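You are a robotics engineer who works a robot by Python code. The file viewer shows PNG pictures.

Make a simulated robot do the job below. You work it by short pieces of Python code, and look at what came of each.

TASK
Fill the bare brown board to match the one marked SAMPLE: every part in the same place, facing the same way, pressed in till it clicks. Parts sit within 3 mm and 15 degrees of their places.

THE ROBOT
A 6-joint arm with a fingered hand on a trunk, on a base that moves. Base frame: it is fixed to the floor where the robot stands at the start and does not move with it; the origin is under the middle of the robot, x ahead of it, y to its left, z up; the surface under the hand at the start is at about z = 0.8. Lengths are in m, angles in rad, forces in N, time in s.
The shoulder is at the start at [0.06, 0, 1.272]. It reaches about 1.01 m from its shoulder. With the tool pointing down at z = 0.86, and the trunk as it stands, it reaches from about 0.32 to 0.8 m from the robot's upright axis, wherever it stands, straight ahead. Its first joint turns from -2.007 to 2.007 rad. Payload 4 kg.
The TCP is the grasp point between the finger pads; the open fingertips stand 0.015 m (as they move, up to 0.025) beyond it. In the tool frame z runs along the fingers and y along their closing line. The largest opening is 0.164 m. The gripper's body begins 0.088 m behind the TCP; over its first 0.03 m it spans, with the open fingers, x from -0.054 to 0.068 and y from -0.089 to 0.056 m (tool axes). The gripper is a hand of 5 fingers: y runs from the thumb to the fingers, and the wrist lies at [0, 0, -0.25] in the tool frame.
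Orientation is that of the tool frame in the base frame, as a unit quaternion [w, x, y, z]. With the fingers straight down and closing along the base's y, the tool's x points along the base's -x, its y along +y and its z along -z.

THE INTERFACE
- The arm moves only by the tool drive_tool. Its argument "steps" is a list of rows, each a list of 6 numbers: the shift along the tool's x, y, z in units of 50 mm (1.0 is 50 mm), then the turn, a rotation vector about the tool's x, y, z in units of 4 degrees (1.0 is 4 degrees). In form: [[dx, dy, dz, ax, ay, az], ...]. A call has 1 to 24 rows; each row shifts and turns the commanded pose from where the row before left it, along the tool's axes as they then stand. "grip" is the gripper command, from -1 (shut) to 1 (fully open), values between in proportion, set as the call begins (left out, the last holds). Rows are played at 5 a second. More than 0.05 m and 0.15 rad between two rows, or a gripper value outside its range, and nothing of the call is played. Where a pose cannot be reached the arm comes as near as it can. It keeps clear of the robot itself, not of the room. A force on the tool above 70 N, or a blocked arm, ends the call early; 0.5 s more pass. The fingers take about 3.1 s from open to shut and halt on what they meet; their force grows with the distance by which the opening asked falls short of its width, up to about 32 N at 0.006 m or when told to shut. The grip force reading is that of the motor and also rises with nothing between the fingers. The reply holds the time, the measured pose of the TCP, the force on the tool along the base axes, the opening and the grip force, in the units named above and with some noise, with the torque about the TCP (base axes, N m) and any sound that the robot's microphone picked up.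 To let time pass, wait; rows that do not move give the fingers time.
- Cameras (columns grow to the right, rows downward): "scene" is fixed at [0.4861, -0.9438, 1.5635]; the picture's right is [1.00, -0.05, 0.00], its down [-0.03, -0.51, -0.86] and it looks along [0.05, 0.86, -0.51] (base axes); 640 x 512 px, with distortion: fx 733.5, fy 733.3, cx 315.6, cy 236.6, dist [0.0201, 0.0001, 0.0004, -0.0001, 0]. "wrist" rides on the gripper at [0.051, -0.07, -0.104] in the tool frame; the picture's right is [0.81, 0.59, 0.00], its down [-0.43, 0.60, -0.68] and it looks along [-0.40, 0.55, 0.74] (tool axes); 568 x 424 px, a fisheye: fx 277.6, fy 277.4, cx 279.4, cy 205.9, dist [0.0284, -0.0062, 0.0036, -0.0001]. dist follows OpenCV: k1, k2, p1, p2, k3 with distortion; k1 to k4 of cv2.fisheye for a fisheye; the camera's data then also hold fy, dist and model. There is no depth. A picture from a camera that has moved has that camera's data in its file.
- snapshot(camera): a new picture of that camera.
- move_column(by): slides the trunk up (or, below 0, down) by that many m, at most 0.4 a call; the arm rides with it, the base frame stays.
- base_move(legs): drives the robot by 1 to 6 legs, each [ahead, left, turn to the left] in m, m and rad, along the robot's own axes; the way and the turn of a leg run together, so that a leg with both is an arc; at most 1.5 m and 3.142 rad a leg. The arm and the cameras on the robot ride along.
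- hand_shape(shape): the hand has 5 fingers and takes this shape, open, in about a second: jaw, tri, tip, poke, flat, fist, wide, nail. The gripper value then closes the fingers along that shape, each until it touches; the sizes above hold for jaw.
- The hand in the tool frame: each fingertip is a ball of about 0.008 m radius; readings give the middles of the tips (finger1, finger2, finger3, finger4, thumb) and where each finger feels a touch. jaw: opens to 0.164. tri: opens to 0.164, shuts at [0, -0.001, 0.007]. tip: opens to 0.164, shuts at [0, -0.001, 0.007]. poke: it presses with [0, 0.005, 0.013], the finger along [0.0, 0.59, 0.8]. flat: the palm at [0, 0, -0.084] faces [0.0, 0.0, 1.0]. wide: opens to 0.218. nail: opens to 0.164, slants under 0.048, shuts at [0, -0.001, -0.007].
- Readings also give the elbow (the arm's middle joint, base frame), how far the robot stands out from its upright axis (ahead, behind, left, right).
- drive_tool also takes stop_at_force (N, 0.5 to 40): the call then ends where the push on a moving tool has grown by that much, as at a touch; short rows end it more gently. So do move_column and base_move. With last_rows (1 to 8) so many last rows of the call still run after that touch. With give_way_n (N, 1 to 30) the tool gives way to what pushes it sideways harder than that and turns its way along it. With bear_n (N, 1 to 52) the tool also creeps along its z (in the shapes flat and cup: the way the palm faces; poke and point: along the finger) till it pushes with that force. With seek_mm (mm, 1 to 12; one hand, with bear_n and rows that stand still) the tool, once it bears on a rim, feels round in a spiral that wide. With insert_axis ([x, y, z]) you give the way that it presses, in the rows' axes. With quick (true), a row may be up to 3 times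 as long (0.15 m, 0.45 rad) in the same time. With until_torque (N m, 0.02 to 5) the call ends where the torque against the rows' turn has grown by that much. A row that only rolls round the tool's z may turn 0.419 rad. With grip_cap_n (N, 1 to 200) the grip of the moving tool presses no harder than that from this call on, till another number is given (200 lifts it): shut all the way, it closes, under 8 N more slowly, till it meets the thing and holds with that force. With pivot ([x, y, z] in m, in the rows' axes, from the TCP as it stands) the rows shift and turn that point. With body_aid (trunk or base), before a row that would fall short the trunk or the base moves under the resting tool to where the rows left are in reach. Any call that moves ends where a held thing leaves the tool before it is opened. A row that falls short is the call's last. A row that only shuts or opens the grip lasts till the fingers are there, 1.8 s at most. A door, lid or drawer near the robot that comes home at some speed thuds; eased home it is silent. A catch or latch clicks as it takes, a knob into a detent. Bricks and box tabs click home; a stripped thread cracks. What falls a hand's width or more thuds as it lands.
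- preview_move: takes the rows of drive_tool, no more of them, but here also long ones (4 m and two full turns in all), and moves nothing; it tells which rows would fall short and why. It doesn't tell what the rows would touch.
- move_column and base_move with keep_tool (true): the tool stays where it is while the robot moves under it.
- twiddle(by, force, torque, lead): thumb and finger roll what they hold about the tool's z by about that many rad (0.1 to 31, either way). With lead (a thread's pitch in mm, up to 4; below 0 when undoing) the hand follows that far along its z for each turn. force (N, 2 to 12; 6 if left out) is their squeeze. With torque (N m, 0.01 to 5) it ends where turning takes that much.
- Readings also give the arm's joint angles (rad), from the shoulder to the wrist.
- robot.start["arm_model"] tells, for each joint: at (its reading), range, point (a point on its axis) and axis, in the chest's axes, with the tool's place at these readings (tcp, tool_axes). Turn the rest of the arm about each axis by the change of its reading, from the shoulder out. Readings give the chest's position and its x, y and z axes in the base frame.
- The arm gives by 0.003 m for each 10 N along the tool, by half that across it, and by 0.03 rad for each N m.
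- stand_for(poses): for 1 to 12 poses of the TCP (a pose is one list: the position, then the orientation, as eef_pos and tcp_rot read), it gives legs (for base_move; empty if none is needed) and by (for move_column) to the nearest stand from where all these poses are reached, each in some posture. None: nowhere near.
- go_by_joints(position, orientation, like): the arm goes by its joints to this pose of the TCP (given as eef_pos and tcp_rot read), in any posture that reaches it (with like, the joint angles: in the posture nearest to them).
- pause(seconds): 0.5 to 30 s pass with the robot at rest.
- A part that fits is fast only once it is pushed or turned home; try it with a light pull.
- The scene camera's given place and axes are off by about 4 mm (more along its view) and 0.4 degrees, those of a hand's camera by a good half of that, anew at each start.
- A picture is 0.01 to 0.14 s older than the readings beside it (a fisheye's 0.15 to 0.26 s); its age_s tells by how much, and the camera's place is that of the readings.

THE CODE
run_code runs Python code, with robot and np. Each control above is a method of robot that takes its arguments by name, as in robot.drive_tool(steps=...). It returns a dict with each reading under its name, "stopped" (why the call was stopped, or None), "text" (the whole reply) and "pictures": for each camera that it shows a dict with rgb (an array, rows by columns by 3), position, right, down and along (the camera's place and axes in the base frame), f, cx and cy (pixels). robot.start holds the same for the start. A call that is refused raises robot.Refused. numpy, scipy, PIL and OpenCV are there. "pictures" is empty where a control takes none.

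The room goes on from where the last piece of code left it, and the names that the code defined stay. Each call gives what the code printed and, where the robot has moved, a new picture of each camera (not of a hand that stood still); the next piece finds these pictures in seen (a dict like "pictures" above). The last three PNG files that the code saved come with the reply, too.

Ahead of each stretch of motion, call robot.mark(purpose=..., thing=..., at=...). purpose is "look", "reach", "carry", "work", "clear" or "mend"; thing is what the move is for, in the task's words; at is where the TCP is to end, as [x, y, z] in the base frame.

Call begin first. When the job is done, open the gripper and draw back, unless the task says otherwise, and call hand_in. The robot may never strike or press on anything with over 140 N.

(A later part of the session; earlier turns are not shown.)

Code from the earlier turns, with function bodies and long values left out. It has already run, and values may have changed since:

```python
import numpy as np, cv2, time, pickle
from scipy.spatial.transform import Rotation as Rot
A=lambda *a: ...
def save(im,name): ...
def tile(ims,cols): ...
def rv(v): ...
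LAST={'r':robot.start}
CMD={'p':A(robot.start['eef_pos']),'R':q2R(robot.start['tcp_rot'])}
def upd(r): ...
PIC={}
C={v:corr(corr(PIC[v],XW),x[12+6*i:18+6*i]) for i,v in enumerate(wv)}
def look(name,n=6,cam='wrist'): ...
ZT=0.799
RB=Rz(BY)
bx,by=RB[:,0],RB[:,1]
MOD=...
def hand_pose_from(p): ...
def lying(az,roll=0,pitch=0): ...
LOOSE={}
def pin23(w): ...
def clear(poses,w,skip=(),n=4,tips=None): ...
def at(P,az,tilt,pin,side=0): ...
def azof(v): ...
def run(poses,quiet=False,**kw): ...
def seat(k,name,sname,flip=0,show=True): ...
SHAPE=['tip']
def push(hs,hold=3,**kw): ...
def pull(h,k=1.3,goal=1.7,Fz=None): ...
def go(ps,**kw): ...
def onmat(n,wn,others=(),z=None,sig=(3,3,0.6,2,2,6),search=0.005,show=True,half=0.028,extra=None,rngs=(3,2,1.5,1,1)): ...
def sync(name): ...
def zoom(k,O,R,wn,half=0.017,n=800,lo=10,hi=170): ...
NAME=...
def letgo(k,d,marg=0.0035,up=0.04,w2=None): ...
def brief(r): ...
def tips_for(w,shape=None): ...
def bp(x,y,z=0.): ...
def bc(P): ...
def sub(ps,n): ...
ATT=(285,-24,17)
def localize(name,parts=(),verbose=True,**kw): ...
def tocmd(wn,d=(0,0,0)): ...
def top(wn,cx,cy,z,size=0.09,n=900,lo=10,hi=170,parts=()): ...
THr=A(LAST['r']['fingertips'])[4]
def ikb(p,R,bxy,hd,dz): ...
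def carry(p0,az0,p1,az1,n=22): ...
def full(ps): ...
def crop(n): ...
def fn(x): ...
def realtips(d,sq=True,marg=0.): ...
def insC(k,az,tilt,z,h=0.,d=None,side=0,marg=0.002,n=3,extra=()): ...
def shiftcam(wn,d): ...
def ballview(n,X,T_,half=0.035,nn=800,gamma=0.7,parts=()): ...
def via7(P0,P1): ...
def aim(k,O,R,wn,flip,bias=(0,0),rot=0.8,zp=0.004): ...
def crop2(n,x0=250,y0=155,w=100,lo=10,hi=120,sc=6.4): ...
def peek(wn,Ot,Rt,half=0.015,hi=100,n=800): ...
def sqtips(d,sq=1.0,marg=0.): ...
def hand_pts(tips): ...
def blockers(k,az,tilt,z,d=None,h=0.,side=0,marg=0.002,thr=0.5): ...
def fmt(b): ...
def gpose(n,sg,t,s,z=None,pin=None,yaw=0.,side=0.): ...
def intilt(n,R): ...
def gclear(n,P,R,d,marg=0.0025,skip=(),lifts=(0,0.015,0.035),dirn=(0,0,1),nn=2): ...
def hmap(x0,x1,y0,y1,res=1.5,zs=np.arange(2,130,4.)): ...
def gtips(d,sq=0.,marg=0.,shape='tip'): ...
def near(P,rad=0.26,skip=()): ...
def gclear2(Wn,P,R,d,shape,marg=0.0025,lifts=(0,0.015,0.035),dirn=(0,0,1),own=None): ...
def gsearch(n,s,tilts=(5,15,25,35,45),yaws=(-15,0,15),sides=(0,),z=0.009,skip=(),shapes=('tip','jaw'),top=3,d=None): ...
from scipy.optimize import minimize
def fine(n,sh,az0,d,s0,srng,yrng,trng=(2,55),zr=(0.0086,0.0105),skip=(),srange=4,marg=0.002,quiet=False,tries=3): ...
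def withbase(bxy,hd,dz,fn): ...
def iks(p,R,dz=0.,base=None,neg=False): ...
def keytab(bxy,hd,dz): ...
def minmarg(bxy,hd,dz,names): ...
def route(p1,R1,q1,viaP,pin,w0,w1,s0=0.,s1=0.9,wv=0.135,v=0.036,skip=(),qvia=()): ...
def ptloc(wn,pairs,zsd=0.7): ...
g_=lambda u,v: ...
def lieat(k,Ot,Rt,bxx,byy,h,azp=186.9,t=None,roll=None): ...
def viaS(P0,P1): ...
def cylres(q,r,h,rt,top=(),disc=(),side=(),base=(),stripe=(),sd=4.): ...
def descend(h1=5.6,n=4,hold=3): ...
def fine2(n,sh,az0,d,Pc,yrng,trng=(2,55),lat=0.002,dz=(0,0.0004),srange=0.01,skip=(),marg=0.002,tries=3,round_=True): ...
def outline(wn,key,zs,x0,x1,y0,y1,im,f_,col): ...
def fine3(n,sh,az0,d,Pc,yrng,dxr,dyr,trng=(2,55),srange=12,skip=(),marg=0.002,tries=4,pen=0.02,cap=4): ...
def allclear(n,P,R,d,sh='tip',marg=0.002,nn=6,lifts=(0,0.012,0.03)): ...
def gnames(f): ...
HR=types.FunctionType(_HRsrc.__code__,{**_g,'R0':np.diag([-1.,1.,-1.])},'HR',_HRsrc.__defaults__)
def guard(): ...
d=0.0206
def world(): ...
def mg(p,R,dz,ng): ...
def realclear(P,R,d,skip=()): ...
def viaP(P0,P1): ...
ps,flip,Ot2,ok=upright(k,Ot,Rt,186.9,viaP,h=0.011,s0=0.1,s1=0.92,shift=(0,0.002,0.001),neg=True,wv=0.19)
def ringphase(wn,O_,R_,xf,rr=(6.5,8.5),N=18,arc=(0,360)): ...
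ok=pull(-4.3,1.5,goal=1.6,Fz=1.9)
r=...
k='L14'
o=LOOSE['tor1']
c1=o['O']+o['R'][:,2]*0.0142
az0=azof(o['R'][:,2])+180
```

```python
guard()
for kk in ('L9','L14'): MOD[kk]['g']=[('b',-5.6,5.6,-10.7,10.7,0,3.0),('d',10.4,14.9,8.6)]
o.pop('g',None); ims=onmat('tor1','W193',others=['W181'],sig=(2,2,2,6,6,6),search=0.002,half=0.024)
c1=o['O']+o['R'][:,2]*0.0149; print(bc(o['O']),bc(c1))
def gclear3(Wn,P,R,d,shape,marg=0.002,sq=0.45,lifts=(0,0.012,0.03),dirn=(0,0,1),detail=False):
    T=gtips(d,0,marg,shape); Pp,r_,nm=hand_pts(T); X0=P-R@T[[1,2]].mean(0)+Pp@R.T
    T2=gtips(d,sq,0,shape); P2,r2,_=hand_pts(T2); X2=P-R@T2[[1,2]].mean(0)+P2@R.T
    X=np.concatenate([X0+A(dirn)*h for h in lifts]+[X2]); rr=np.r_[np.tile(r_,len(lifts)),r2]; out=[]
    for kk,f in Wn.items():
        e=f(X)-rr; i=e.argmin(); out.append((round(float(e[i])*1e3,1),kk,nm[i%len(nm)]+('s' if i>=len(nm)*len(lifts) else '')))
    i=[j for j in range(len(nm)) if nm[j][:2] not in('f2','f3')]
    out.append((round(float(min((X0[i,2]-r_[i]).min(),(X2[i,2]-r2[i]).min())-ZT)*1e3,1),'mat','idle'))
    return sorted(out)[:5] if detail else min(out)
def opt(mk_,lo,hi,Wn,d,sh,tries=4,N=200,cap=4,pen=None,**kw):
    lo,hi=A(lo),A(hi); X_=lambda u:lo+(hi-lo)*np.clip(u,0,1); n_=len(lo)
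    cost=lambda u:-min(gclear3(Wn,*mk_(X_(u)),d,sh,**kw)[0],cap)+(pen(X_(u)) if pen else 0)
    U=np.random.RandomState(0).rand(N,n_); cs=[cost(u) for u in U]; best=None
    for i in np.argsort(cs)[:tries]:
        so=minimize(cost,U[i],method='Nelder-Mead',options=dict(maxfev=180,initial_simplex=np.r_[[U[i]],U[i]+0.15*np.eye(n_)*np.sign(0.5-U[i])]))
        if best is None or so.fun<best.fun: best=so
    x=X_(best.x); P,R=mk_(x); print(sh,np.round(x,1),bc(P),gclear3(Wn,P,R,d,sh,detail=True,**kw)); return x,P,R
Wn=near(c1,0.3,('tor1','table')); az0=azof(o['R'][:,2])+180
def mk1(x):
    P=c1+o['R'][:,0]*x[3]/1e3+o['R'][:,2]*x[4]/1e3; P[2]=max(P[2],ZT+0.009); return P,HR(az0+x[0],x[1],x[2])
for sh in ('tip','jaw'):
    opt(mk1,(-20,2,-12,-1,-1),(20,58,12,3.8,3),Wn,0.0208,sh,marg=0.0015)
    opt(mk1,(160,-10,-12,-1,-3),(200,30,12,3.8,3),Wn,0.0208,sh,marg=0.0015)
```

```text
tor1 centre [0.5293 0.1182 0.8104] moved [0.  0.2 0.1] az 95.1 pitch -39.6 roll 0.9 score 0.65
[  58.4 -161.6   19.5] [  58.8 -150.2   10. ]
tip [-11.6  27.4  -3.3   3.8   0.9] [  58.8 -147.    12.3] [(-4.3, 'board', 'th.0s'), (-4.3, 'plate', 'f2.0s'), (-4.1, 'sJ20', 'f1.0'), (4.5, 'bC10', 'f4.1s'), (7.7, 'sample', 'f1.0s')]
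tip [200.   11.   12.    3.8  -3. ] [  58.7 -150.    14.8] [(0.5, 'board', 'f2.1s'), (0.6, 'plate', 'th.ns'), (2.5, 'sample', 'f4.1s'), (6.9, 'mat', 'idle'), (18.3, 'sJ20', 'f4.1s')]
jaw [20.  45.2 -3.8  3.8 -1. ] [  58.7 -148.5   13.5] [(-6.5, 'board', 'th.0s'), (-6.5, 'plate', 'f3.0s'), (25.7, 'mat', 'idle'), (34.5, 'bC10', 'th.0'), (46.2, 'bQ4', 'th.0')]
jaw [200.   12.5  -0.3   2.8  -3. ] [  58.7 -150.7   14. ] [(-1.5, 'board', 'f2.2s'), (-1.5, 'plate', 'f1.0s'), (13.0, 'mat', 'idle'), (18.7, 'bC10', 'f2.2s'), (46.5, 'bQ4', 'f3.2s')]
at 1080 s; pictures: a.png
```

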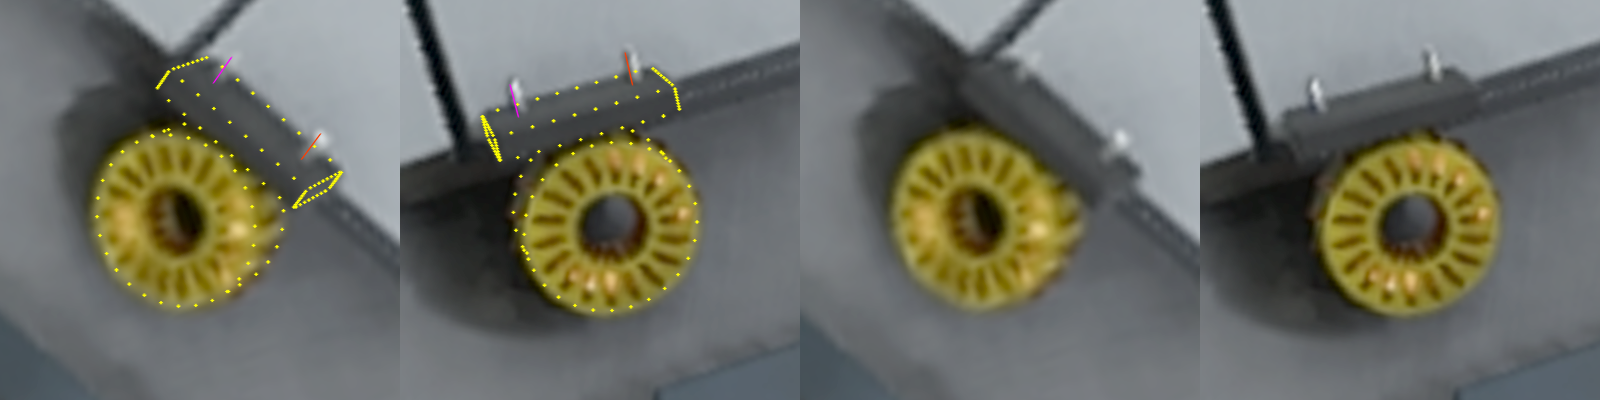

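```python
guard(); print(ATT,THr)
nrm=o['R'][:,0]; Pt0=c1+nrm*(0.0043+0.008); print(bc(Pt0))
path=[bc(Pt0),(66,-135,17.8),(78,-130,17.3),(112,-122,17.3)]
SHAPE[0]='jaw'
for w_ in (0.11,0.14,0.164):
  th_=tips_for(w_)[4]
  for az_ in (255,268,285):
    for t in (-12,-20,-28):
        pp_=[at(bp(*x_),az_+6.9,t,th_) for x_ in path]; c=clear(pp_,w_,skip=['tor1','table'],n=2); q_,m_=iks(*pp_[0]); print(w_,az_,t,c,np.round(q_[4:],2),round(m_,2))
SHAPE[0]='tip'
```

```text
(285, -24, 17) [ 0.0004 -0.0876  0.0072]
[  58.8 -142.3   19.4]
0.11 255 -12 [(-5.9, 'board', 'th.1', 1), (3.9, 'plate', 'f1.0', 2)] [-0.3   0.61  2.44] 0.56
0.11 255 -20 [(-5.6, 'board', 'th.1', 0), (9.7, 'plate', 'f1.0', 2)] [-0.4   0.76  2.56] 0.44
0.11 255 -28 [(-8.9, 'board', 'th.1', 0), (14.1, 'plate', 'th.0', 0)] [-0.45  0.93  2.64] 0.36
0.11 268 -12 [(-8.5, 'board', 'th.1', 1), (1.9, 'sample', 'f1.0', 3)] [-0.36  0.58  2.26] 0.59
0.11 268 -20 [(-8.9, 'board', 'th.1', 1), (3.3, 'sample', 'f1.0', 3)] [-0.49  0.71  2.43] 0.57
0.11 268 -28 [(-9.6, 'board', 'th.1', 0), (5.5, 'sample', 'f1.0', 3)] [-0.57  0.85  2.54] 0.46
0.11 285 -12 [(-9.3, 'board', 'th.1', 1), (-8.1, 'sample', 'f1.0', 3)] [-0.42  0.53  2.02] 0.6
0.11 285 -20 [(-12.9, 'board', 'th.1', 1), (-8.2, 'sJ20', 'f1.1', 3)] [-0.61  0.63  2.26] 0.61
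0.11 285 -28 [(-14.5, 'board', 'th.1', 1), (-8.3, 'sJ20', 'f1.0', 3)] [-0.74  0.75  2.42] 0.58
0.14 255 -12 [(-1.9, 'board', 'th.1', 1), (6.0, 'plate', 'f1.0', 2)] [-0.31  0.59  2.42] 0.56
0.14 255 -20 [(-4.9, 'board', 'th.1', 1), (13.2, 'plate', 'f1.0', 2)] [-0.41  0.75  2.55] 0.45
0.14 255 -28 [(-5.9, 'board', 'th.1', 1), (14.1, 'plate', 'th.0', 0)] [-0.47  0.92  2.63] 0.37
0.14 268 -12 [(-2.4, 'board', 'th.1', 1), (6.0, 'plate', 'f4.0', 2)] [-0.37  0.57  2.24] 0.57
0.14 268 -20 [(-6.4, 'board', 'th.1', 1), (10.5, 'sample', 'f1.0', 3)] [-0.5   0.7   2.41] 0.59
0.14 268 -28 [(-9.0, 'board', 'th.1', 1), (11.0, 'sample', 'f1.0', 3)] [-0.58  0.85  2.53] 0.48
0.14 285 -12 [(-8.9, 'sample', 'f1.0', 3), (-2.5, 'board', 'th.1', 1)] [-0.43  0.53  1.99] 0.59
0.14 285 -20 [(-9.2, 'sample', 'f1.0', 3), (-6.6, 'board', 'th.1', 1)] [-0.62  0.62  2.23] 0.6
0.14 285 -28 [(-10.5, 'board', 'th.1', 1), (-2.6, 'sample', 'f1.0', 3)] [-0.75  0.74  2.4 ] 0.6
0.164 255 -12 [(4.2, 'board', 'th.1', 1), (7.7, 'plate', 'f1.0', 2)] [-0.32  0.58  2.41] 0.53
0.164 255 -20 [(1.2, 'board', 'th.1', 1), (14.1, 'plate', 'th.0', 0)] [-0.42  0.75  2.54] 0.46
0.164 255 -28 [(-2.4, 'board', 'th.1', 1), (14.1, 'plate', 'th.0', 0)] [-0.48  0.91  2.63] 0.38
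0.164 268 -12 [(4.3, 'board', 'th.1', 1), (7.7, 'plate', 'f4.0', 2)] [-0.38  0.56  2.23] 0.56
0.164 268 -20 [(1.1, 'board', 'th.1', 1), (14.1, 'plate', 'th.0', 0)] [-0.51  0.7   2.4 ] 0.6
0.164 268 -28 [(-3.0, 'board', 'th.1', 1), (14.1, 'plate', 'th.0', 0)] [-0.59  0.84  2.52] 0.49
0.164 285 -12 [(-6.8, 'sample', 'f1.0', 3), (4.3, 'board', 'th.1', 1)] [-0.43  0.52  1.97] 0.59
0.164 285 -20 [(-8.0, 'sample', 'f1.0', 3), (1.1, 'board', 'th.1', 1)] [-0.62  0.62  2.21] 0.6
0.164 285 -28 [(-4.6, 'sample', 'f1.0', 3), (-3.1, 'board', 'th.1', 1)] [-0.75  0.74  2.38] 0.62
at 1080 s; pictures: none, as the robot has not moved
```

```python
guard(); ATT_=(262+6.9,-13,0)
Ph=Pt0+A(0,0,0.016); p1,R1=at(Ph,ATT_[0],ATT_[1],THr); q1,m=iks(p1,R1); pin=A(0,0,0.007); P0=CMD['p']+CMD['R']@pin; P1=p1+R1@pin; print(bc(P0),bc(P1),np.round(q1,2))
ps=route(p1,R1,q1,[(0.15,P0+A(0,0,0.02)-by*0.015),(0.5,0.5*(P0+P1)+A(0,0,0.05)),(0.85,P1+A(0,0,0.025))],pin,0.05,0.164,s0=0.05,s1=0.88,wv=0.13)
```

```text
[ 21.9 -50.2 108.3] [  46.5 -226.7   55.3] [ 0.36  0.63  0.    2.02 -0.36  0.62  2.32]
  crossing band -0.25 0.5 4
16 rows every row is in reach [(10.2, 'board', 'th.0', 15), (12.6, 'tor1', 'th.0', 15), (21.7, 'bL9', 'f3.n', 0), (22.3, 'bC10', 'f2.0', 0)]
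at 1080 s; pictures: scene, wrist
```

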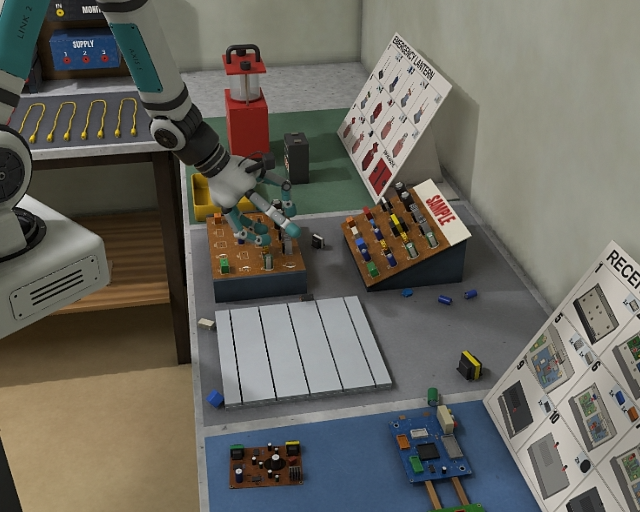

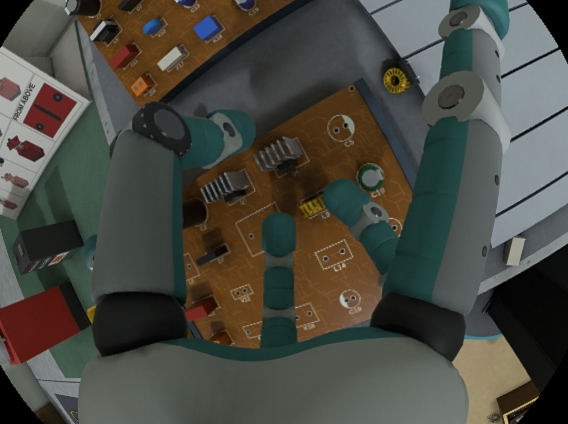

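```python
robot.mark(purpose='reach',thing=NAME[k],at=list(p1)); r=go(ps+[ps[-1]],grip=1.0)
if not r['stopped']:
    r=upd(robot.hand_shape(shape='jaw')); SHAPE[0]='jaw'; brief(r); print(np.round(A(r['fingertips'])*1e3,1).tolist())
    look('W194',10); print(localize('W194')); hp,hR=hand_pose_from(C['W194']); print('hand-cmd',np.round((hp-CMD['p'])*1e3,1),'thumb',bc(hp+hR@A(r['fingertips'])[4]))
    q,im=zoom(k,o['O'],o['R'],'W194',half=0.035,n=700,lo=10,hi=170); save(tile([im,ballview('W194',c1,hp+A(r['fingertips'])[[4]]@hR.T,half=0.035,nn=700)],2),'a.png')
```

```text
t 1083.2 p [0.5253 0.0431 0.8621] err [-0.9 -0.9  0.9] rot [0.1 0.1 0. ] F [0.7, 0.6, 1.3] w 0.1641 gf 0.0   
  q [0.36, 0.623, 0.0, 2.028, -0.356, 0.62, 2.32]
t 1084.1 p [0.5253 0.0432 0.8625] err [-0.9 -0.8  1.3] rot [ 0.3 -0.  -0.1] F [-0.4, -0.1, 0.2] w 0.1641 gf 0.1   
[[86.1, -28.0, 7.3], [53.5, 73.1, 6.9], [-52.6, 72.1, 7.1], [-86.0, -28.6, 7.5], [0.6, -89.7, 6.9]]
localize: too few
False
hand-cmd [-1.2  0.7  0.3] thumb [  58.3 -139.4   35.8]
at 1084 s; pictures: scene, wrist, a.png
```

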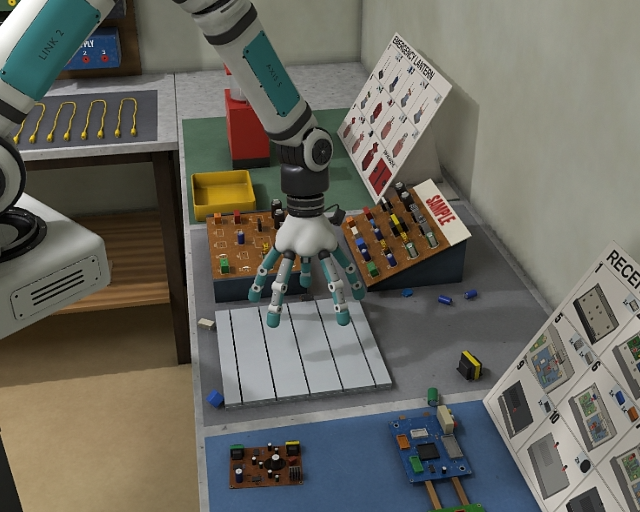

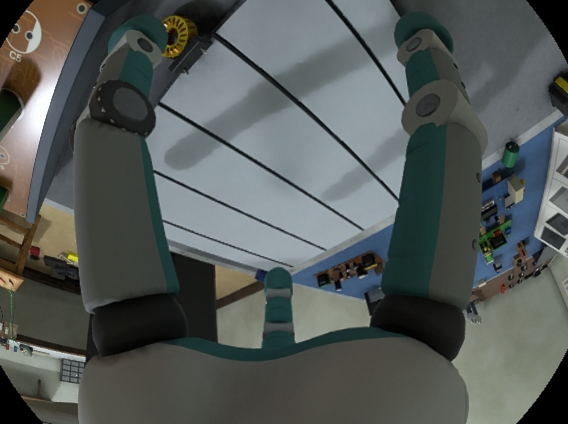

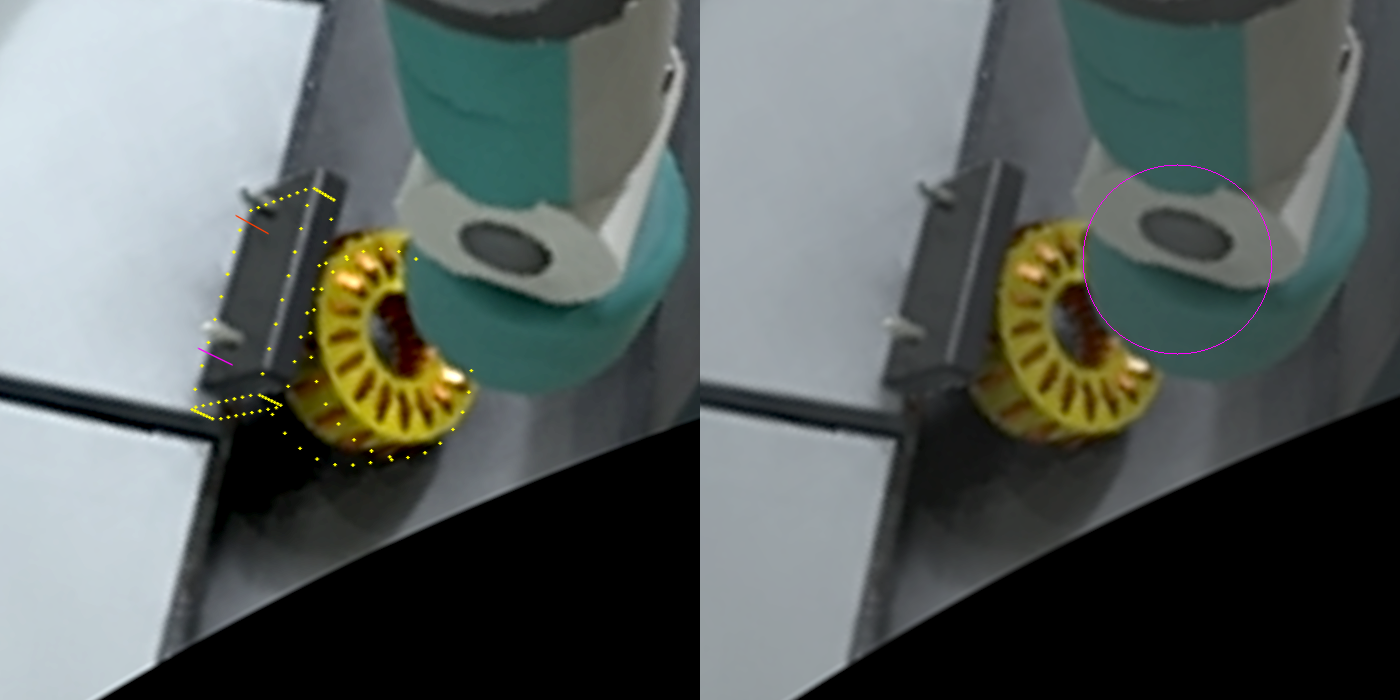

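```python
guard(); O_old=o['O'].copy(); R_old=o['R'].copy()
onmat('tor1','W194',sig=(3,3,0.7,0.7,0.7,0.7),search=0.004,half=0.024); dlt=O_old-o['O']; o['O'],o['R']=O_old,R_old
shiftcam('W194',dlt); sync('W194'); TH=A(LAST['r']['fingertips'])[4]; Rc=CMD['R']; Pa=CMD['p']+Rc@TH; print('thumb',bc(Pa))
Pb=Pt0+A(0,0,-0.0005)-by*0.0005
ps=[(Pa+(Pb-Pa)*A(u,u,v)-Rc@TH,Rc) for u,v in ((0.6,0.3),(1,0.62),(1,0.86),(1,1))]
print(clear(ps,0.164,skip=['tor1','table'],n=3))
robot.mark(purpose='reach',thing=NAME[k],at=list(ps[-1][0])); r=run(ps+[ps[-1]]*3); print(r['touch'])
```

```text
tor1 centre [0.5275 0.1186 0.8113] moved [-1.8  0.4  0.9] az 95.2 pitch -40.0 roll 0.5 score 0.58
thumb [  59.8 -140.1   34.6]
[(10.3, 'plate', 'f1.0', 3), (10.8, 'board', 'th.1', 0), (59.1, 'bC10', 'th.1', 0)]
t 1086.4 p [0.5239 0.0398 0.8471] err [-2.1 -1.6  2.3] rot [ 0.3  0.1 -0.1] F [0.09, 0.05, 0.43] w 0.1629 gf 0.0   {5: [1.0, -86.4, 13.6]}
[None, None, None, None, [0.001, -0.0864, 0.0136]]
at 1086 s; pictures: scene, wrist, a.png
```

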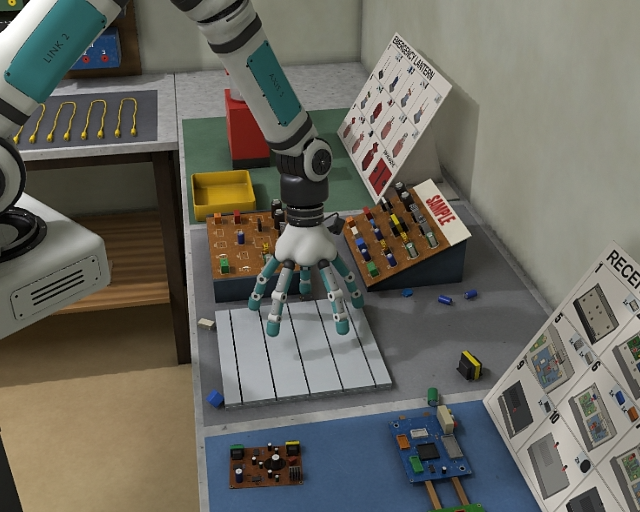

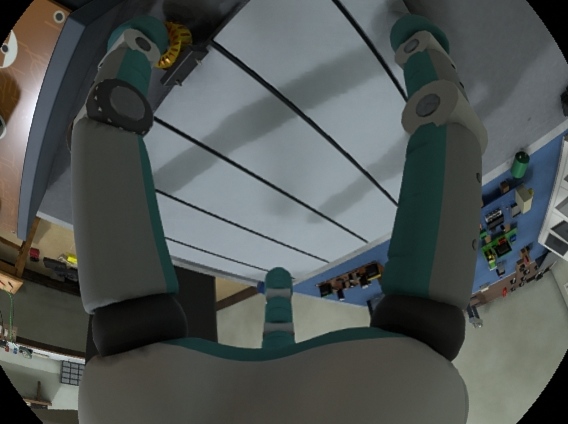

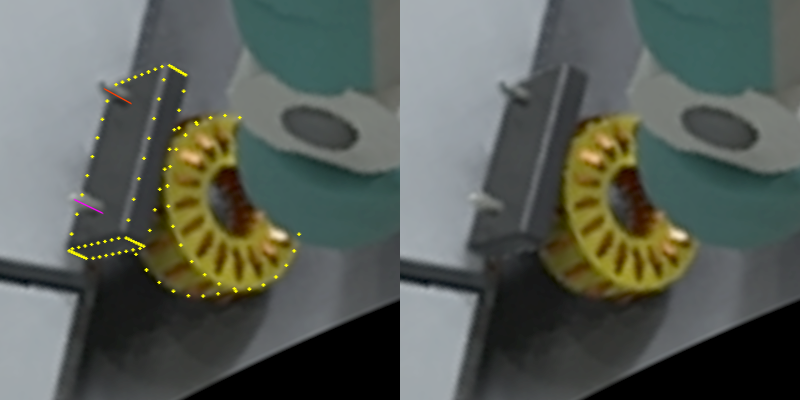

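```python
def thumb2(pts,hold=3,**kw):
    ps=[(bp(*x_)-Rc@TH,Rc) for x_ in pts]; return run(ps+[ps[-1]]*hold,**kw)
robot.mark(purpose='work',thing=NAME[k],at=list(bp(112,-124,17)-Rc@TH))
r=thumb2([(58.8,-142,17.4),(59.5,-139.5,16.4),(61,-136.5,15.8),(63,-134.5,15.5)])
look('W195',6); tocmd('W195'); hp,hR=hand_pose_from(C['W195'])
save(tile([ballview('W195',c1+by*0.006,hp+A(r['fingertips'])[[4]]@hR.T,half=0.035,nn=700)],1),'a.png'); print(bc(hp+hR@A(r['fingertips'])[4]))
```

```text
t 1087.9 p [0.5279 0.048  0.8428] err [-1.3 -2.2  1.4] rot [ 0.1  0.1 -0.1] F [-0.07, -0.15, 0.08] w 0.1638 gf 0.1   
moved [ 0.4 -1.2 -1.4] [0. 0. 0.]
[  63.8 -134.3   15.6]
at 1088 s; pictures: scene, wrist, a.png
```

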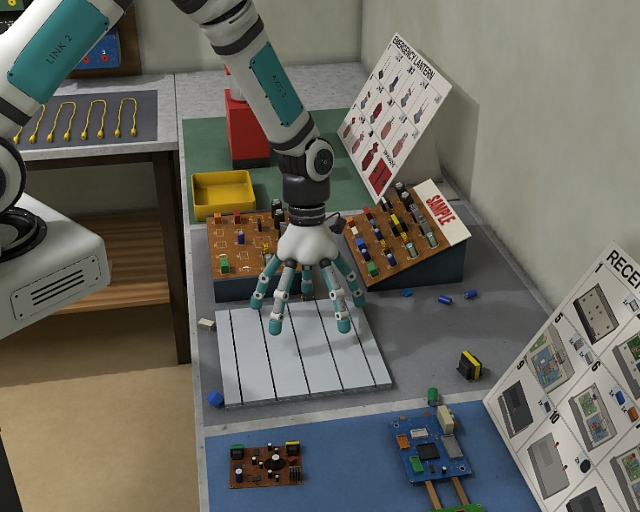

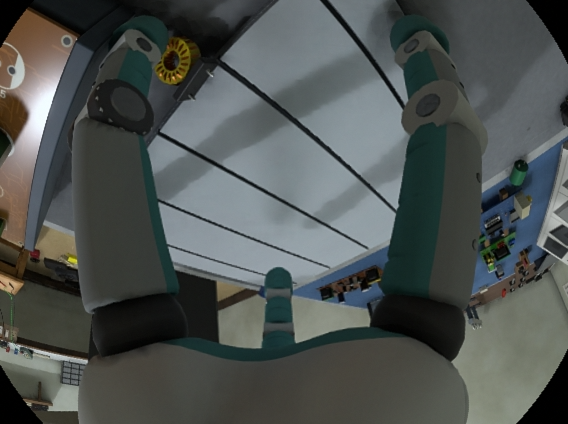

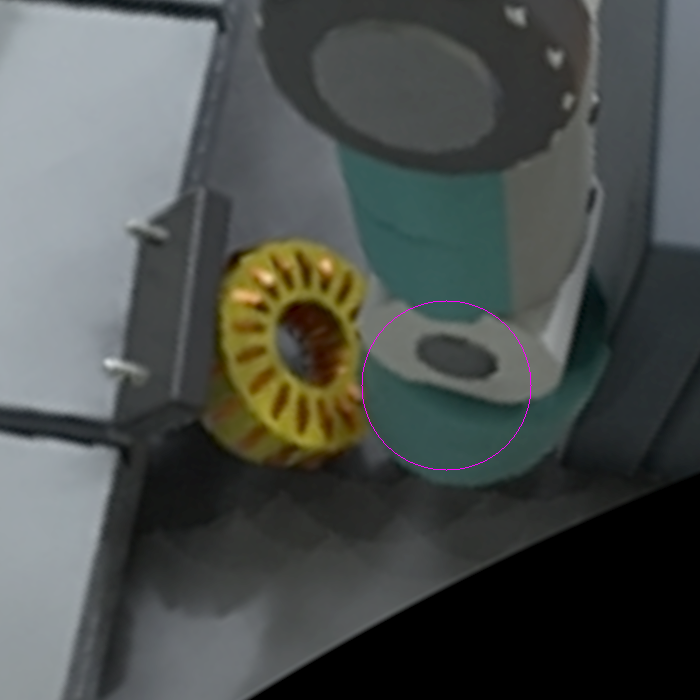

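```python
guard(); Rn=HR(262+6.9,-17,0); Ra=CMD['R']
pts=[((58,-135.5,20),0.0),((47,-139.5,22),0.3),((38.5,-146,19),0.7),((36.5,-150,12.5),1),((38,-150.3,10.5),1)]
ps=[]
for x_,u in pts:
    R_=Ra@rv(Rot.from_matrix(Ra.T@Rn).as_rotvec()*u); ps.append((bp(*x_)-R_@TH,R_))
print(clear(sub([(CMD['p'],CMD['R'])]+ps,3) if False else ps,0.164,n=4))
ps2=[(bp(x_,-150.3,10.5)-Rn@TH,Rn) for x_ in (42,48,55,62,69,76,83,88,91)]
print(clear(ps2,0.164,skip=['tor1'],n=4))
robot.mark(purpose='work',thing=NAME[k],at=list(ps2[-1][0])); r=run(ps+ps2+[ps2[-1]]); Rc=Rn
look('W196',6); tocmd('W196'); hp,hR=hand_pose_from(C['W196'])
save(tile([ballview('W196',c1+bx*0.05,hp+A(r['fingertips'])[[4]]@hR.T,half=0.035,nn=700,parts=[(k,o['O']+bx*0.0506,o['R'])])],1),'a.png'); print(bc(hp+hR@A(r['fingertips'])[4]))
```

```text
[(2.0, 'table', 'th.n', 4), (2.2, 'tor1', 'th.0', 4), (3.9, 'board', 'th.1', 0), (5.0, 'plate', 'th.0', 4)]
[(2.0, 'table', 'th.n', 0), (5.0, 'plate', 'th.0', 3), (17.2, 'board', 'th.1', 0), (49.8, 'F17', 'f4.0', 0)]
t 1091.0 p [0.5582 0.04   0.8442] err [-0.7  0.1  1.9] rot [ 0.2  0.1 -0.1] F [0.2, 0.3, -0.1] w 0.1638 gf 0.0   
moved [ 2.2 -1.2 -0.9] [0. 0. 0.]
[  91.7 -150.    10.7]
at 1091 s; pictures: scene, wrist, a.png
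```

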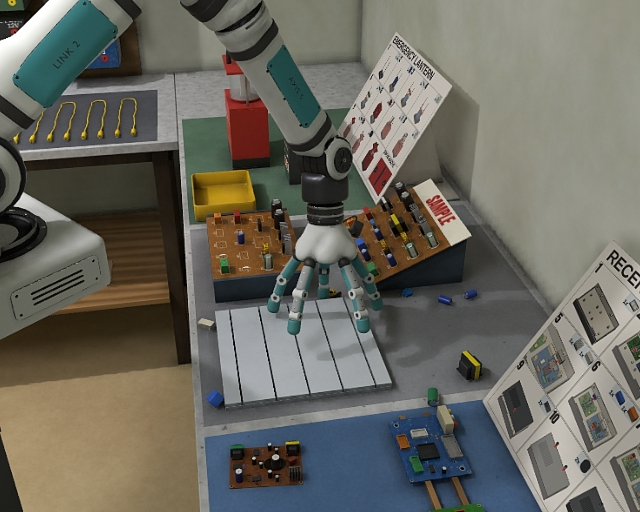

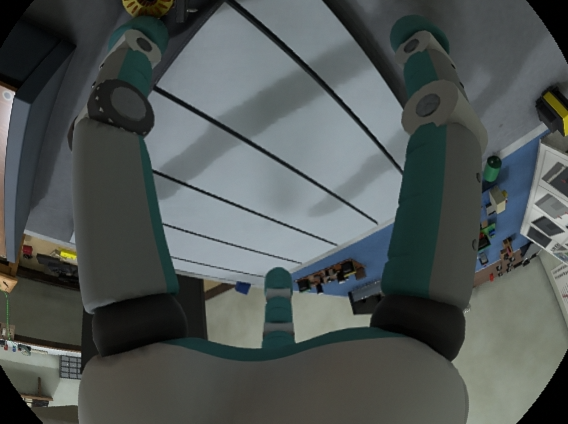

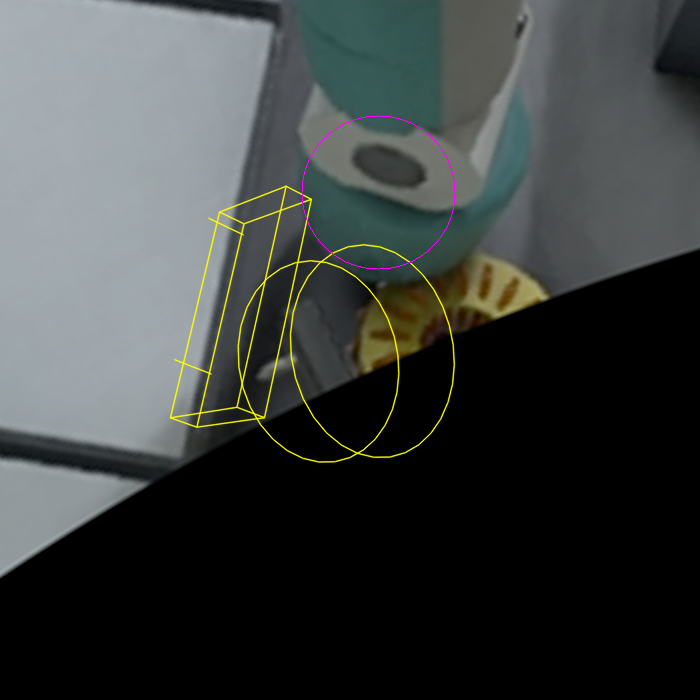

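```python
look('S103',8,'scene')
save(tile([top('W196',108,-143,9.5,size=0.07,n=800,lo=10,hi=170),top('S103',108,-143,9.5,size=0.07,n=800,lo=10,hi=170)],2),'a.png')
```

```text
at 1091 s; pictures: a.png
```

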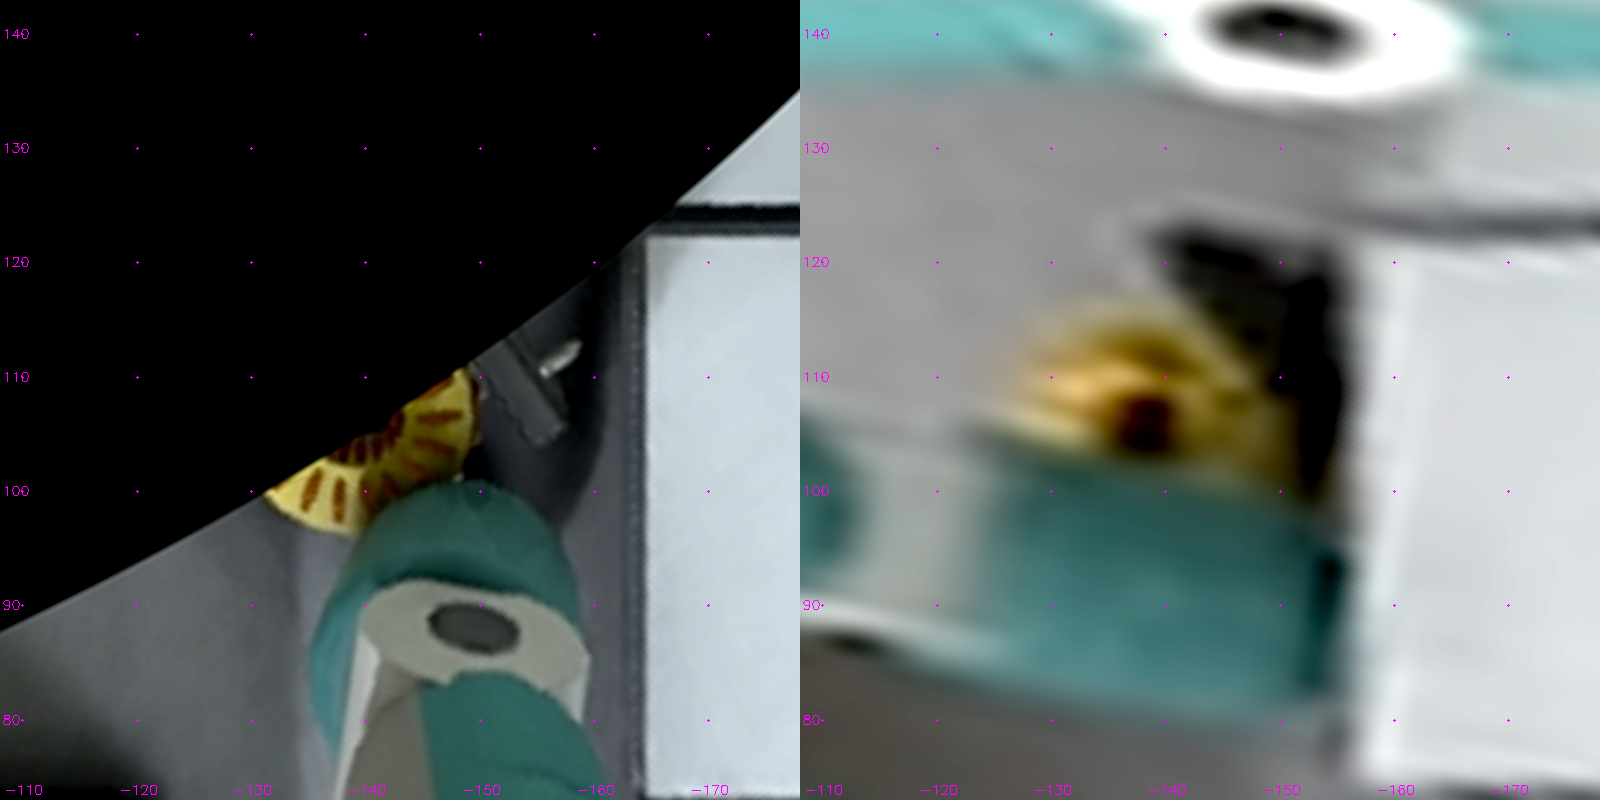

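```python
def settor(n,cx,cy,azb,pitch=-3.5,zc=5.6):
    R_=lying(azb+6.9,0); R_=R_ if R_[2,0]>0 else lying(azb+6.9,180); R_=rv(np.cross(R_[:,2],A(0,0,1))*np.radians(pitch))@R_
    LOOSE[n].update(R=R_,O=bp(cx,cy,zc)-R_[:,2]*0.0149)
settor('tor1',106.8,-138.6,126); c1=o['O']+o['R'][:,2]*0.0149
Wn=near(c1,0.3,('tor1','table')); az0=azof(o['R'][:,2])+180
def mk1(x):
    P=c1.copy(); P[2]=ZT+0.009; return P,HR(az0+x[0],x[1],x[2])
for sh in ('jaw','tip'):
    for yr in (3,12):
        x,P,R=opt(mk1,(-yr,2,-3),(yr,50,3),Wn,0.0208,sh,marg=0.002,sq=0.6,N=80,tries=2,cap=6); print('   q',np.round(iks(P-R@pin23(0.05),R)[0],2))
```

```text
jaw [-2.8 16.3 -3. ] [ 106.8 -138.6    9. ] [(-2.3, 'board', 'f4.0'), (-2.2, 'plate', 'f3.1s'), (7.3, 'sJ20', 'f2.2'), (8.7, 'mat', 'idle'), (9.0, 'sample', 'f2.1s')]
   q [0.41 0.87 0.   1.69 0.37 0.76 0.95]
jaw [-2.9 15.3 -1. ] [ 106.8 -138.6    9. ] [(-2.8, 'board', 'th.1'), (-2.7, 'plate', 'f3.1s'), (9.0, 'mat', 'idle'), (9.4, 'sJ20', 'f2.2'), (11.0, 'sample', 'f2.1s')]
   q [0.41 0.85 0.   1.73 0.39 0.7  0.93]
tip [-2.8 16.3 -2.6] [ 106.8 -138.6    9. ] [(-2.3, 'plate', 'f3.1s'), (-2.1, 'board', 'th.1'), (-2.1, 'sK18', 'f1.0'), (-2.0, 'sample', 'f1.0s'), (2.9, 'stand', 'f1.0s')]
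   q [0.41 0.87 0.   1.7  0.38 0.75 0.94]
tip [-3.1 15.  -0.8] [ 106.8 -138.6    9. ] [(-2.7, 'board', 'th.1'), (-2.7, 'plate', 'f3.1s'), (-2.6, 'sK18', 'f1.0'), (-0.5, 'sample', 'f1.0s'), (2.6, 'stand', 'f1.0s')]
   q [0.4  0.85 0.   1.73 0.39 0.69 0.94]
at 1091 s; pictures: none, as the robot has not moved
```

```python
for sh in ('jaw',):
  for cx,cy in ((106.8,-138.6),(112,-134),(116,-130),(120,-126),(113,-126)):
    row=[]
    for az_ in (275,285,292,299,306,313):
        best=max((gclear3(Wn,bp(cx,cy,9),HR(az_+6.9,t,0),0.0208,sh,sq=0.6)+(t,)) for t in (6,10,14,18,22,26,30))
        row.append('%d: %.1f %s t%d'%(az_,best[0],best[2],best[3]))
    print(sh,cx,cy,' | '.join(row))
```

```text
jaw 106.8 -138.6 275: -12.3 f4.1 t30 | 285: -8.7 f4.0 t30 | 292: -7.2 f3.1s t30 | 299: -5.0 f4.0 t22 | 306: -4.3 th.1 t18 | 313: -5.2 th.0 t22
jaw 112 -134 275: -7.1 f4.1 t30 | 285: -10.3 f4.1 t30 | 292: -6.7 f4.1 t30 | 299: -5.4 f4.0 t26 | 306: -4.0 f4.0 t18 | 313: -4.6 f3.1s t22
jaw 116 -130 275: -3.9 f4.1 t30 | 285: -6.3 f4.1 t30 | 292: -7.6 f4.1 t30 | 299: -4.0 f4.1 t30 | 306: -4.0 f2.2 t26 | 313: -3.3 f2.2s t14
jaw 120 -126 275: -1.2 f4.1 t30 | 285: -3.0 f4.1 t30 | 292: -3.6 f4.1 t30 | 299: -4.9 f2.1s t30 | 306: -7.6 f2.2 t30 | 313: -4.6 f4.1 t10
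jaw 113 -126 275: -6.1 f4.1 t30 | 285: -9.3 f4.1 t30 | 292: -10.6 f4.1 t30 | 299: -8.8 f4.1 t30 | 306: -4.9 f4.0 t30 | 313: -4.7 f4.0 t22
at 1091 s; pictures: none, as the robot has not moved
```

```python
for cx,cy in ((106,-130),(106,-124),(106,-118),(106,-112),(110,-124),(110,-118),(110,-112),(102,-118),(102,-112),(114,-118)):
    row=[]
    for az_ in (294,299,304,309,314):
        best=max((gclear3(Wn,bp(cx,cy,9),HR(az_+6.9,t,0),0.0208,'tip',sq=0.6)+(t,)) for t in (14,18,22,26,30,34,38))
        row.append('%d: %.1f %s %s t%d'%(az_,best[0],best[1],best[2],best[3]))
    print(cx,cy,' | '.join(row))
```

```text
106 -130 294: -3.8 sK18 f1.0s t30 | 299: -5.3 sK18 f1.0 t22 | 304: -1.5 plate f3.1s t22 | 309: -3.2 board th.1 t22 | 314: -4.6 board th.0 t26
106 -124 294: -4.8 sK18 f1.0s t38 | 299: -4.5 sK18 f1.0 t14 | 304: -0.0 plate f3.1s t26 | 309: -1.1 board th.0 t26 | 314: -2.7 board th.0 t30
106 -118 294: -6.9 sK18 f1.0s t38 | 299: -4.1 sample f2.2s t38 | 304: 1.0 sK18 f1.0s t26 | 309: 0.7 board th.0 t30 | 314: -2.7 board th.0 t30
106 -112 294: -6.9 sK18 f1.0s t38 | 299: -4.1 sample f2.2s t38 | 304: 2.6 sK18 f1.0s t26 | 309: 0.7 board th.0 t30 | 314: -2.7 board th.0 t30
110 -124 294: -5.0 sK18 f1.0s t38 | 299: -5.6 sK18 f1.0 t14 | 304: 0.4 sK18 f1.0s t18 | 309: -0.7 sJ20 f2.2s t22 | 314: -2.8 sJ20 f2.2 t26
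110 -118 294: -8.2 sK18 f1.0s t38 | 299: -6.0 sample f2.2s t38 | 304: 0.4 sK18 f1.0s t18 | 309: -0.7 sJ20 f2.2s t22 | 314: -2.8 sJ20 f2.2 t26
110 -112 294: -8.2 sK18 f1.0s t38 | 299: -6.0 sample f2.2s t38 | 304: -0.3 sF17 f1.0 t22 | 309: -0.7 sJ20 f2.2s t22 | 314: -2.8 sJ20 f2.2 t26
102 -118 294: -5.2 sK18 f1.0s t38 | 299: -2.3 board f4.0s t22 | 304: 0.3 board th.0 t30 | 309: -1.5 board th.0 t34 | 314: -4.5 board th.0 t34
102 -112 294: -5.2 sK18 f1.0s t38 | 299: -2.3 sK18 f1.0s t38 | 304: 0.3 sample f2.2s t34 | 309: -1.5 board th.0 t34 | 314: -4.5 board th.0 t34
114 -118 294: -6.6 sample f2.2s t38 | 299: -7.7 sample f2.2s t38 | 304: -2.2 sF17 f1.0 t14 | 309: -1.6 board th.1 t14 | 314: -4.0 sJ20 f2.2s t18
at 1091 s; pictures: none, as the robot has not moved
```

```python
guard(); TH=A(LAST['r']['fingertips'])[4]; Rc=CMD['R']
pts=[(91,-150.5,16),(95,-147.5,22.5),(103,-141.5,23),(106.8,-139.2,20),(106.8,-139.0,17.4)]
print(clear([(bp(*x_)-Rc@TH,Rc) for x_ in pts+[(106,-125,17),(105.5,-111,17)]],0.164,skip=['tor1'],n=4))
robot.mark(purpose='reach',thing=NAME[k],at=list(bp(*pts[-1])-Rc@TH)); r=thumb2(pts,hold=3); Fz=r['mean force'][2]; print(r['touch'])
```

```text
[(5.6, 'plate', 'th.0', 0), (7.6, 'table', 'th.n', 0), (17.5, 'sample', 'f1.0', 6), (23.3, 'board', 'f4.1', 6)]
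t 1092.7 p [0.5723 0.0508 0.851 ] err [-0.4 -2.   1.7] rot [ 0.2  0.1 -0.1] F [0.46, -0.15, 0.49] w 0.1638 gf 0.1   
Traceback (most recent call last):
  File "code442", line 4, in <module>
    robot.mark(purpose='reach',thing=NAME[k],at=list(bp(*pts[-1])-Rc@TH)); r=thumb2(pts,hold=3); Fz=r['mean force'][2]; print(r['touch'])
                                                                                                                              ~^^^^^^^^^
KeyError: 'touch'
at 1093 s; pictures: scene, wrist
```

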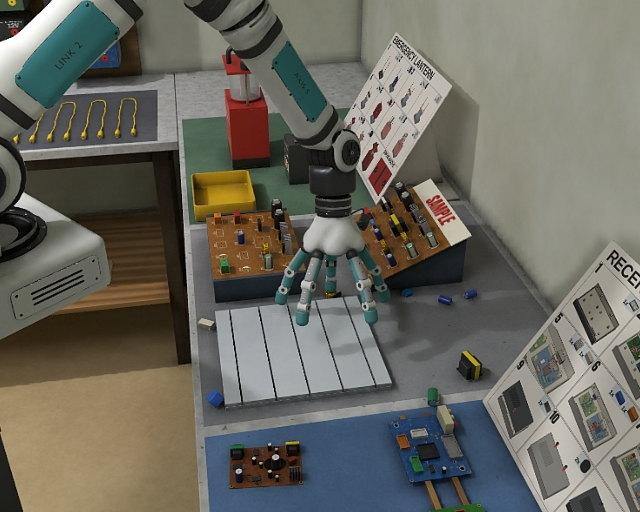

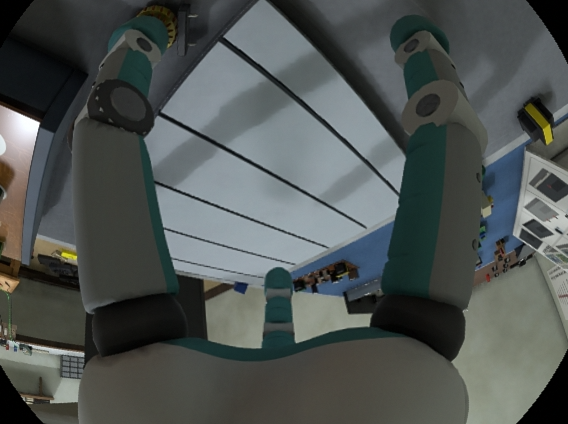

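```python
robot.mark(purpose='work',thing=NAME[k],at=list(bp(105.5,-111,16)-Rc@TH))
r=thumb2([(106.8,-139.0,16.2),(106.8,-139.0,15.2)],hold=3); Fz=r['mean force'][2]
h=15.2-(np.clip(2.6-Fz,-1,2.5)/1.3)
if Fz>0.6:
    r=thumb2([(106.8,-138.5,h),(106.6,-135,h),(106.3,-129,h),(106,-122,h),(105.7,-115,h),(105.5,-111,h)],hold=3)
look('W197',6); tocmd('W197'); hp,hR=hand_pose_from(C['W197']); print(bc(hp+hR@A(r['fingertips'])[4]))
save(top('W197',106,-122,9.5,size=0.07,n=800,lo=10,hi=170),'a.png')
```

```text
t 1093.8 p [0.5718 0.0515 0.851 ] err [-0.9 -1.3  3.9] rot [ 0.6 -0.   0.2] F [-0.81, -0.61, 3.5] w 0.1639 gf 0.1   {5: [3.7, -96.4, 13.2]}
t 1095.7 p [0.5652 0.0787 0.8481] err [-2.8 -1.7  0.3] rot [0.1 0.1 0. ] F [-0.18, -0.26, -0.33] w 0.1639 gf 0.0   
moved [2.3 1.2 0.9] [ 0. -0.  0.]
[ 105.5 -110.9   16. ]
at 1096 s; pictures: scene, wrist, a.png
```

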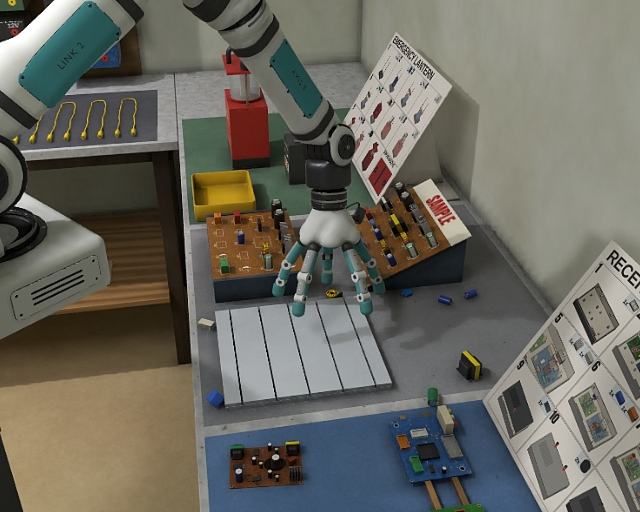

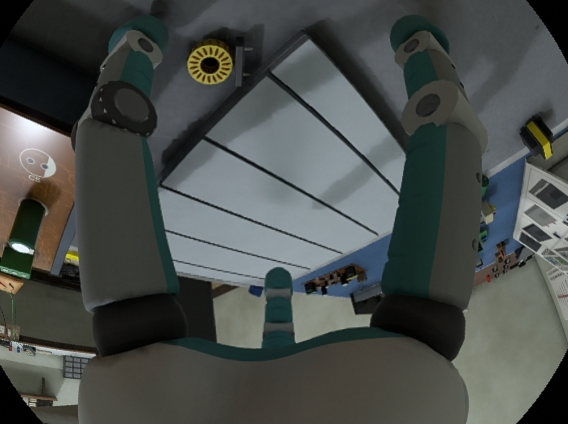

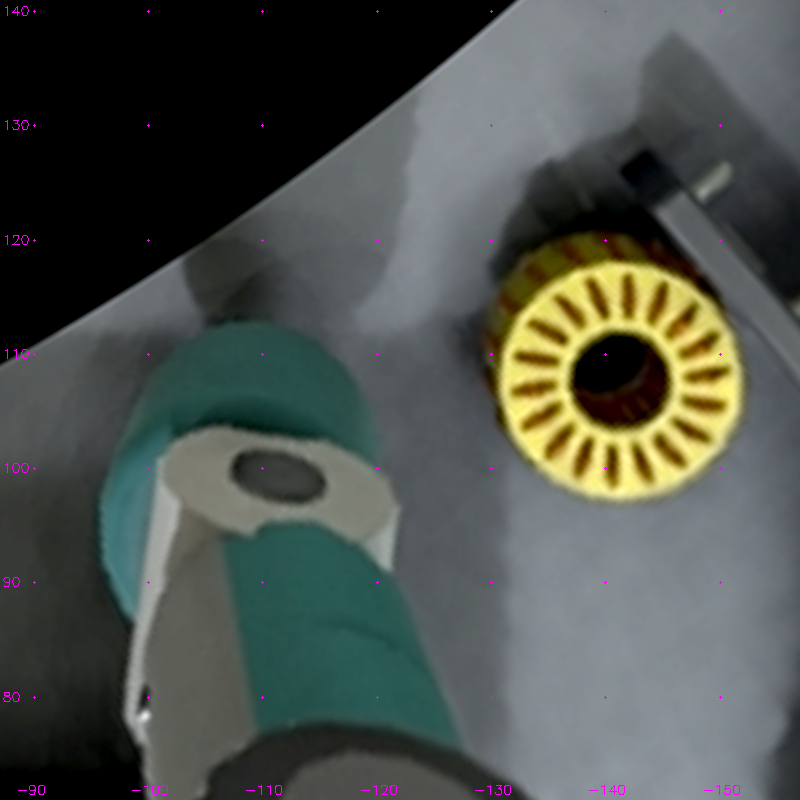

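```python
guard(); hp_1,hR_1=hand_pose_from(C['W183']); tp=A(-35.1,41,-3.5)/1e3; print('touch at',bc(hp_1+hR_1@tp))
Pp_,r_,nm=hand_pts(A(PIC['W183']['tips'])); e=np.linalg.norm(Pp_-tp,axis=1)-r_; print('model surface to touch',np.round(e.min()*1e3,1),nm[e.argmin()],np.round(Pp_[e.argmin()]*1e3,1),r_[e.argmin()])
save(tile([top('W197',125,-150,14.5,size=0.09,n=700,lo=10,hi=230),top('W183',125,-150,14.5,size=0.09,n=700,lo=10,hi=230)],2),'b.png')
settor('tor1',107.7,-141.2,127); onmat('tor1','W197',sig=(2,2,0.5,1.5,1.5,5),search=0.002,half=0.024); c1=o['O']+o['R'][:,2]*0.0149; print(bc(c1),azof(o['R'][:,2])-6.9)
Wn=near(c1,0.3,('tor1','table')); az0=azof(o['R'][:,2])+180
def mk1(x):
    P=c1.copy(); P[2]=ZT+x[3]/1e3; return P,HR(az0+x[0],x[1],x[2])
for sh in ('jaw','tip'):
    for y0 in (0,180):
        x,P,R=opt(mk1,(y0-14,2,-6,9),(y0+14,55,6,10.5),Wn,0.0208,sh,marg=0.0018,sq=0.5,N=150,tries=3,cap=6); print('   q',np.round(iks(P-R@pin23(0.05),R)[0],2))
```

```text
touch at [ 145.6 -162.9   15.3]
model surface to touch 1.9 f3.1 [-25.7  34.8 -10.7] 0.0115
tor1 centre [0.5785 0.133  0.8046] moved [ 0.3 -0.1 -0.1] az 137.0 pitch -3.9 roll 1.1 score 0.68
[ 107.9 -141.4    5.5] 130.087011364435
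jaw [-8.1 11.1 -6.  10. ] [ 107.9 -141.4   10. ] [(-1.0, 'plate', 'f3.0'), (-0.9, 'board', 'f4.0'), (5.8, 'mat', 'idle'), (6.8, 'sJ20', 'f2.2'), (10.2, 'sample', 'f2.1s')]
   q [0.37 0.87 0.   1.67 0.23 0.76 1.12]
jaw [187.6  23.4   5.2   9.6] [ 107.9 -141.4    9.6] [(0.9, 'board', 'f2.2s'), (0.9, 'plate', 'f2.0'), (2.6, 'sample', 'f4.0'), (2.7, 'sJ20', 'f4.1'), (5.4, 'stand', 'f4.1')]
   q [ 0.18  0.83  0.    1.82 -0.8   0.59 -1.21]
tip [-4.6 15.1 -4.9  9.9] [ 107.9 -141.4    9.9] [(-2.7, 'plate', 'f3.0'), (-2.7, 'sample', 'f1.0s'), (-2.6, 'board', 'th.1'), (1.1, 'sK18', 'f1.0'), (2.1, 'stand', 'f1.0')]
   q [0.4  0.88 0.   1.66 0.31 0.8  0.97]
tip [181.3  25.6  -6.    9.9] [ 107.9 -141.4    9.9] [(0.4, 'sL14', 'f4.0'), (0.4, 'sample', 'f4.0s'), (0.4, 'stand', 'f4.0s'), (0.5, 'board', 'f2.2s'), (1.3, 'plate', 'f2.0')]
   q [ 0.19  0.77  0.    1.96 -1.17  0.44 -0.76]
at 1096 s; pictures: b.png, a.png
```

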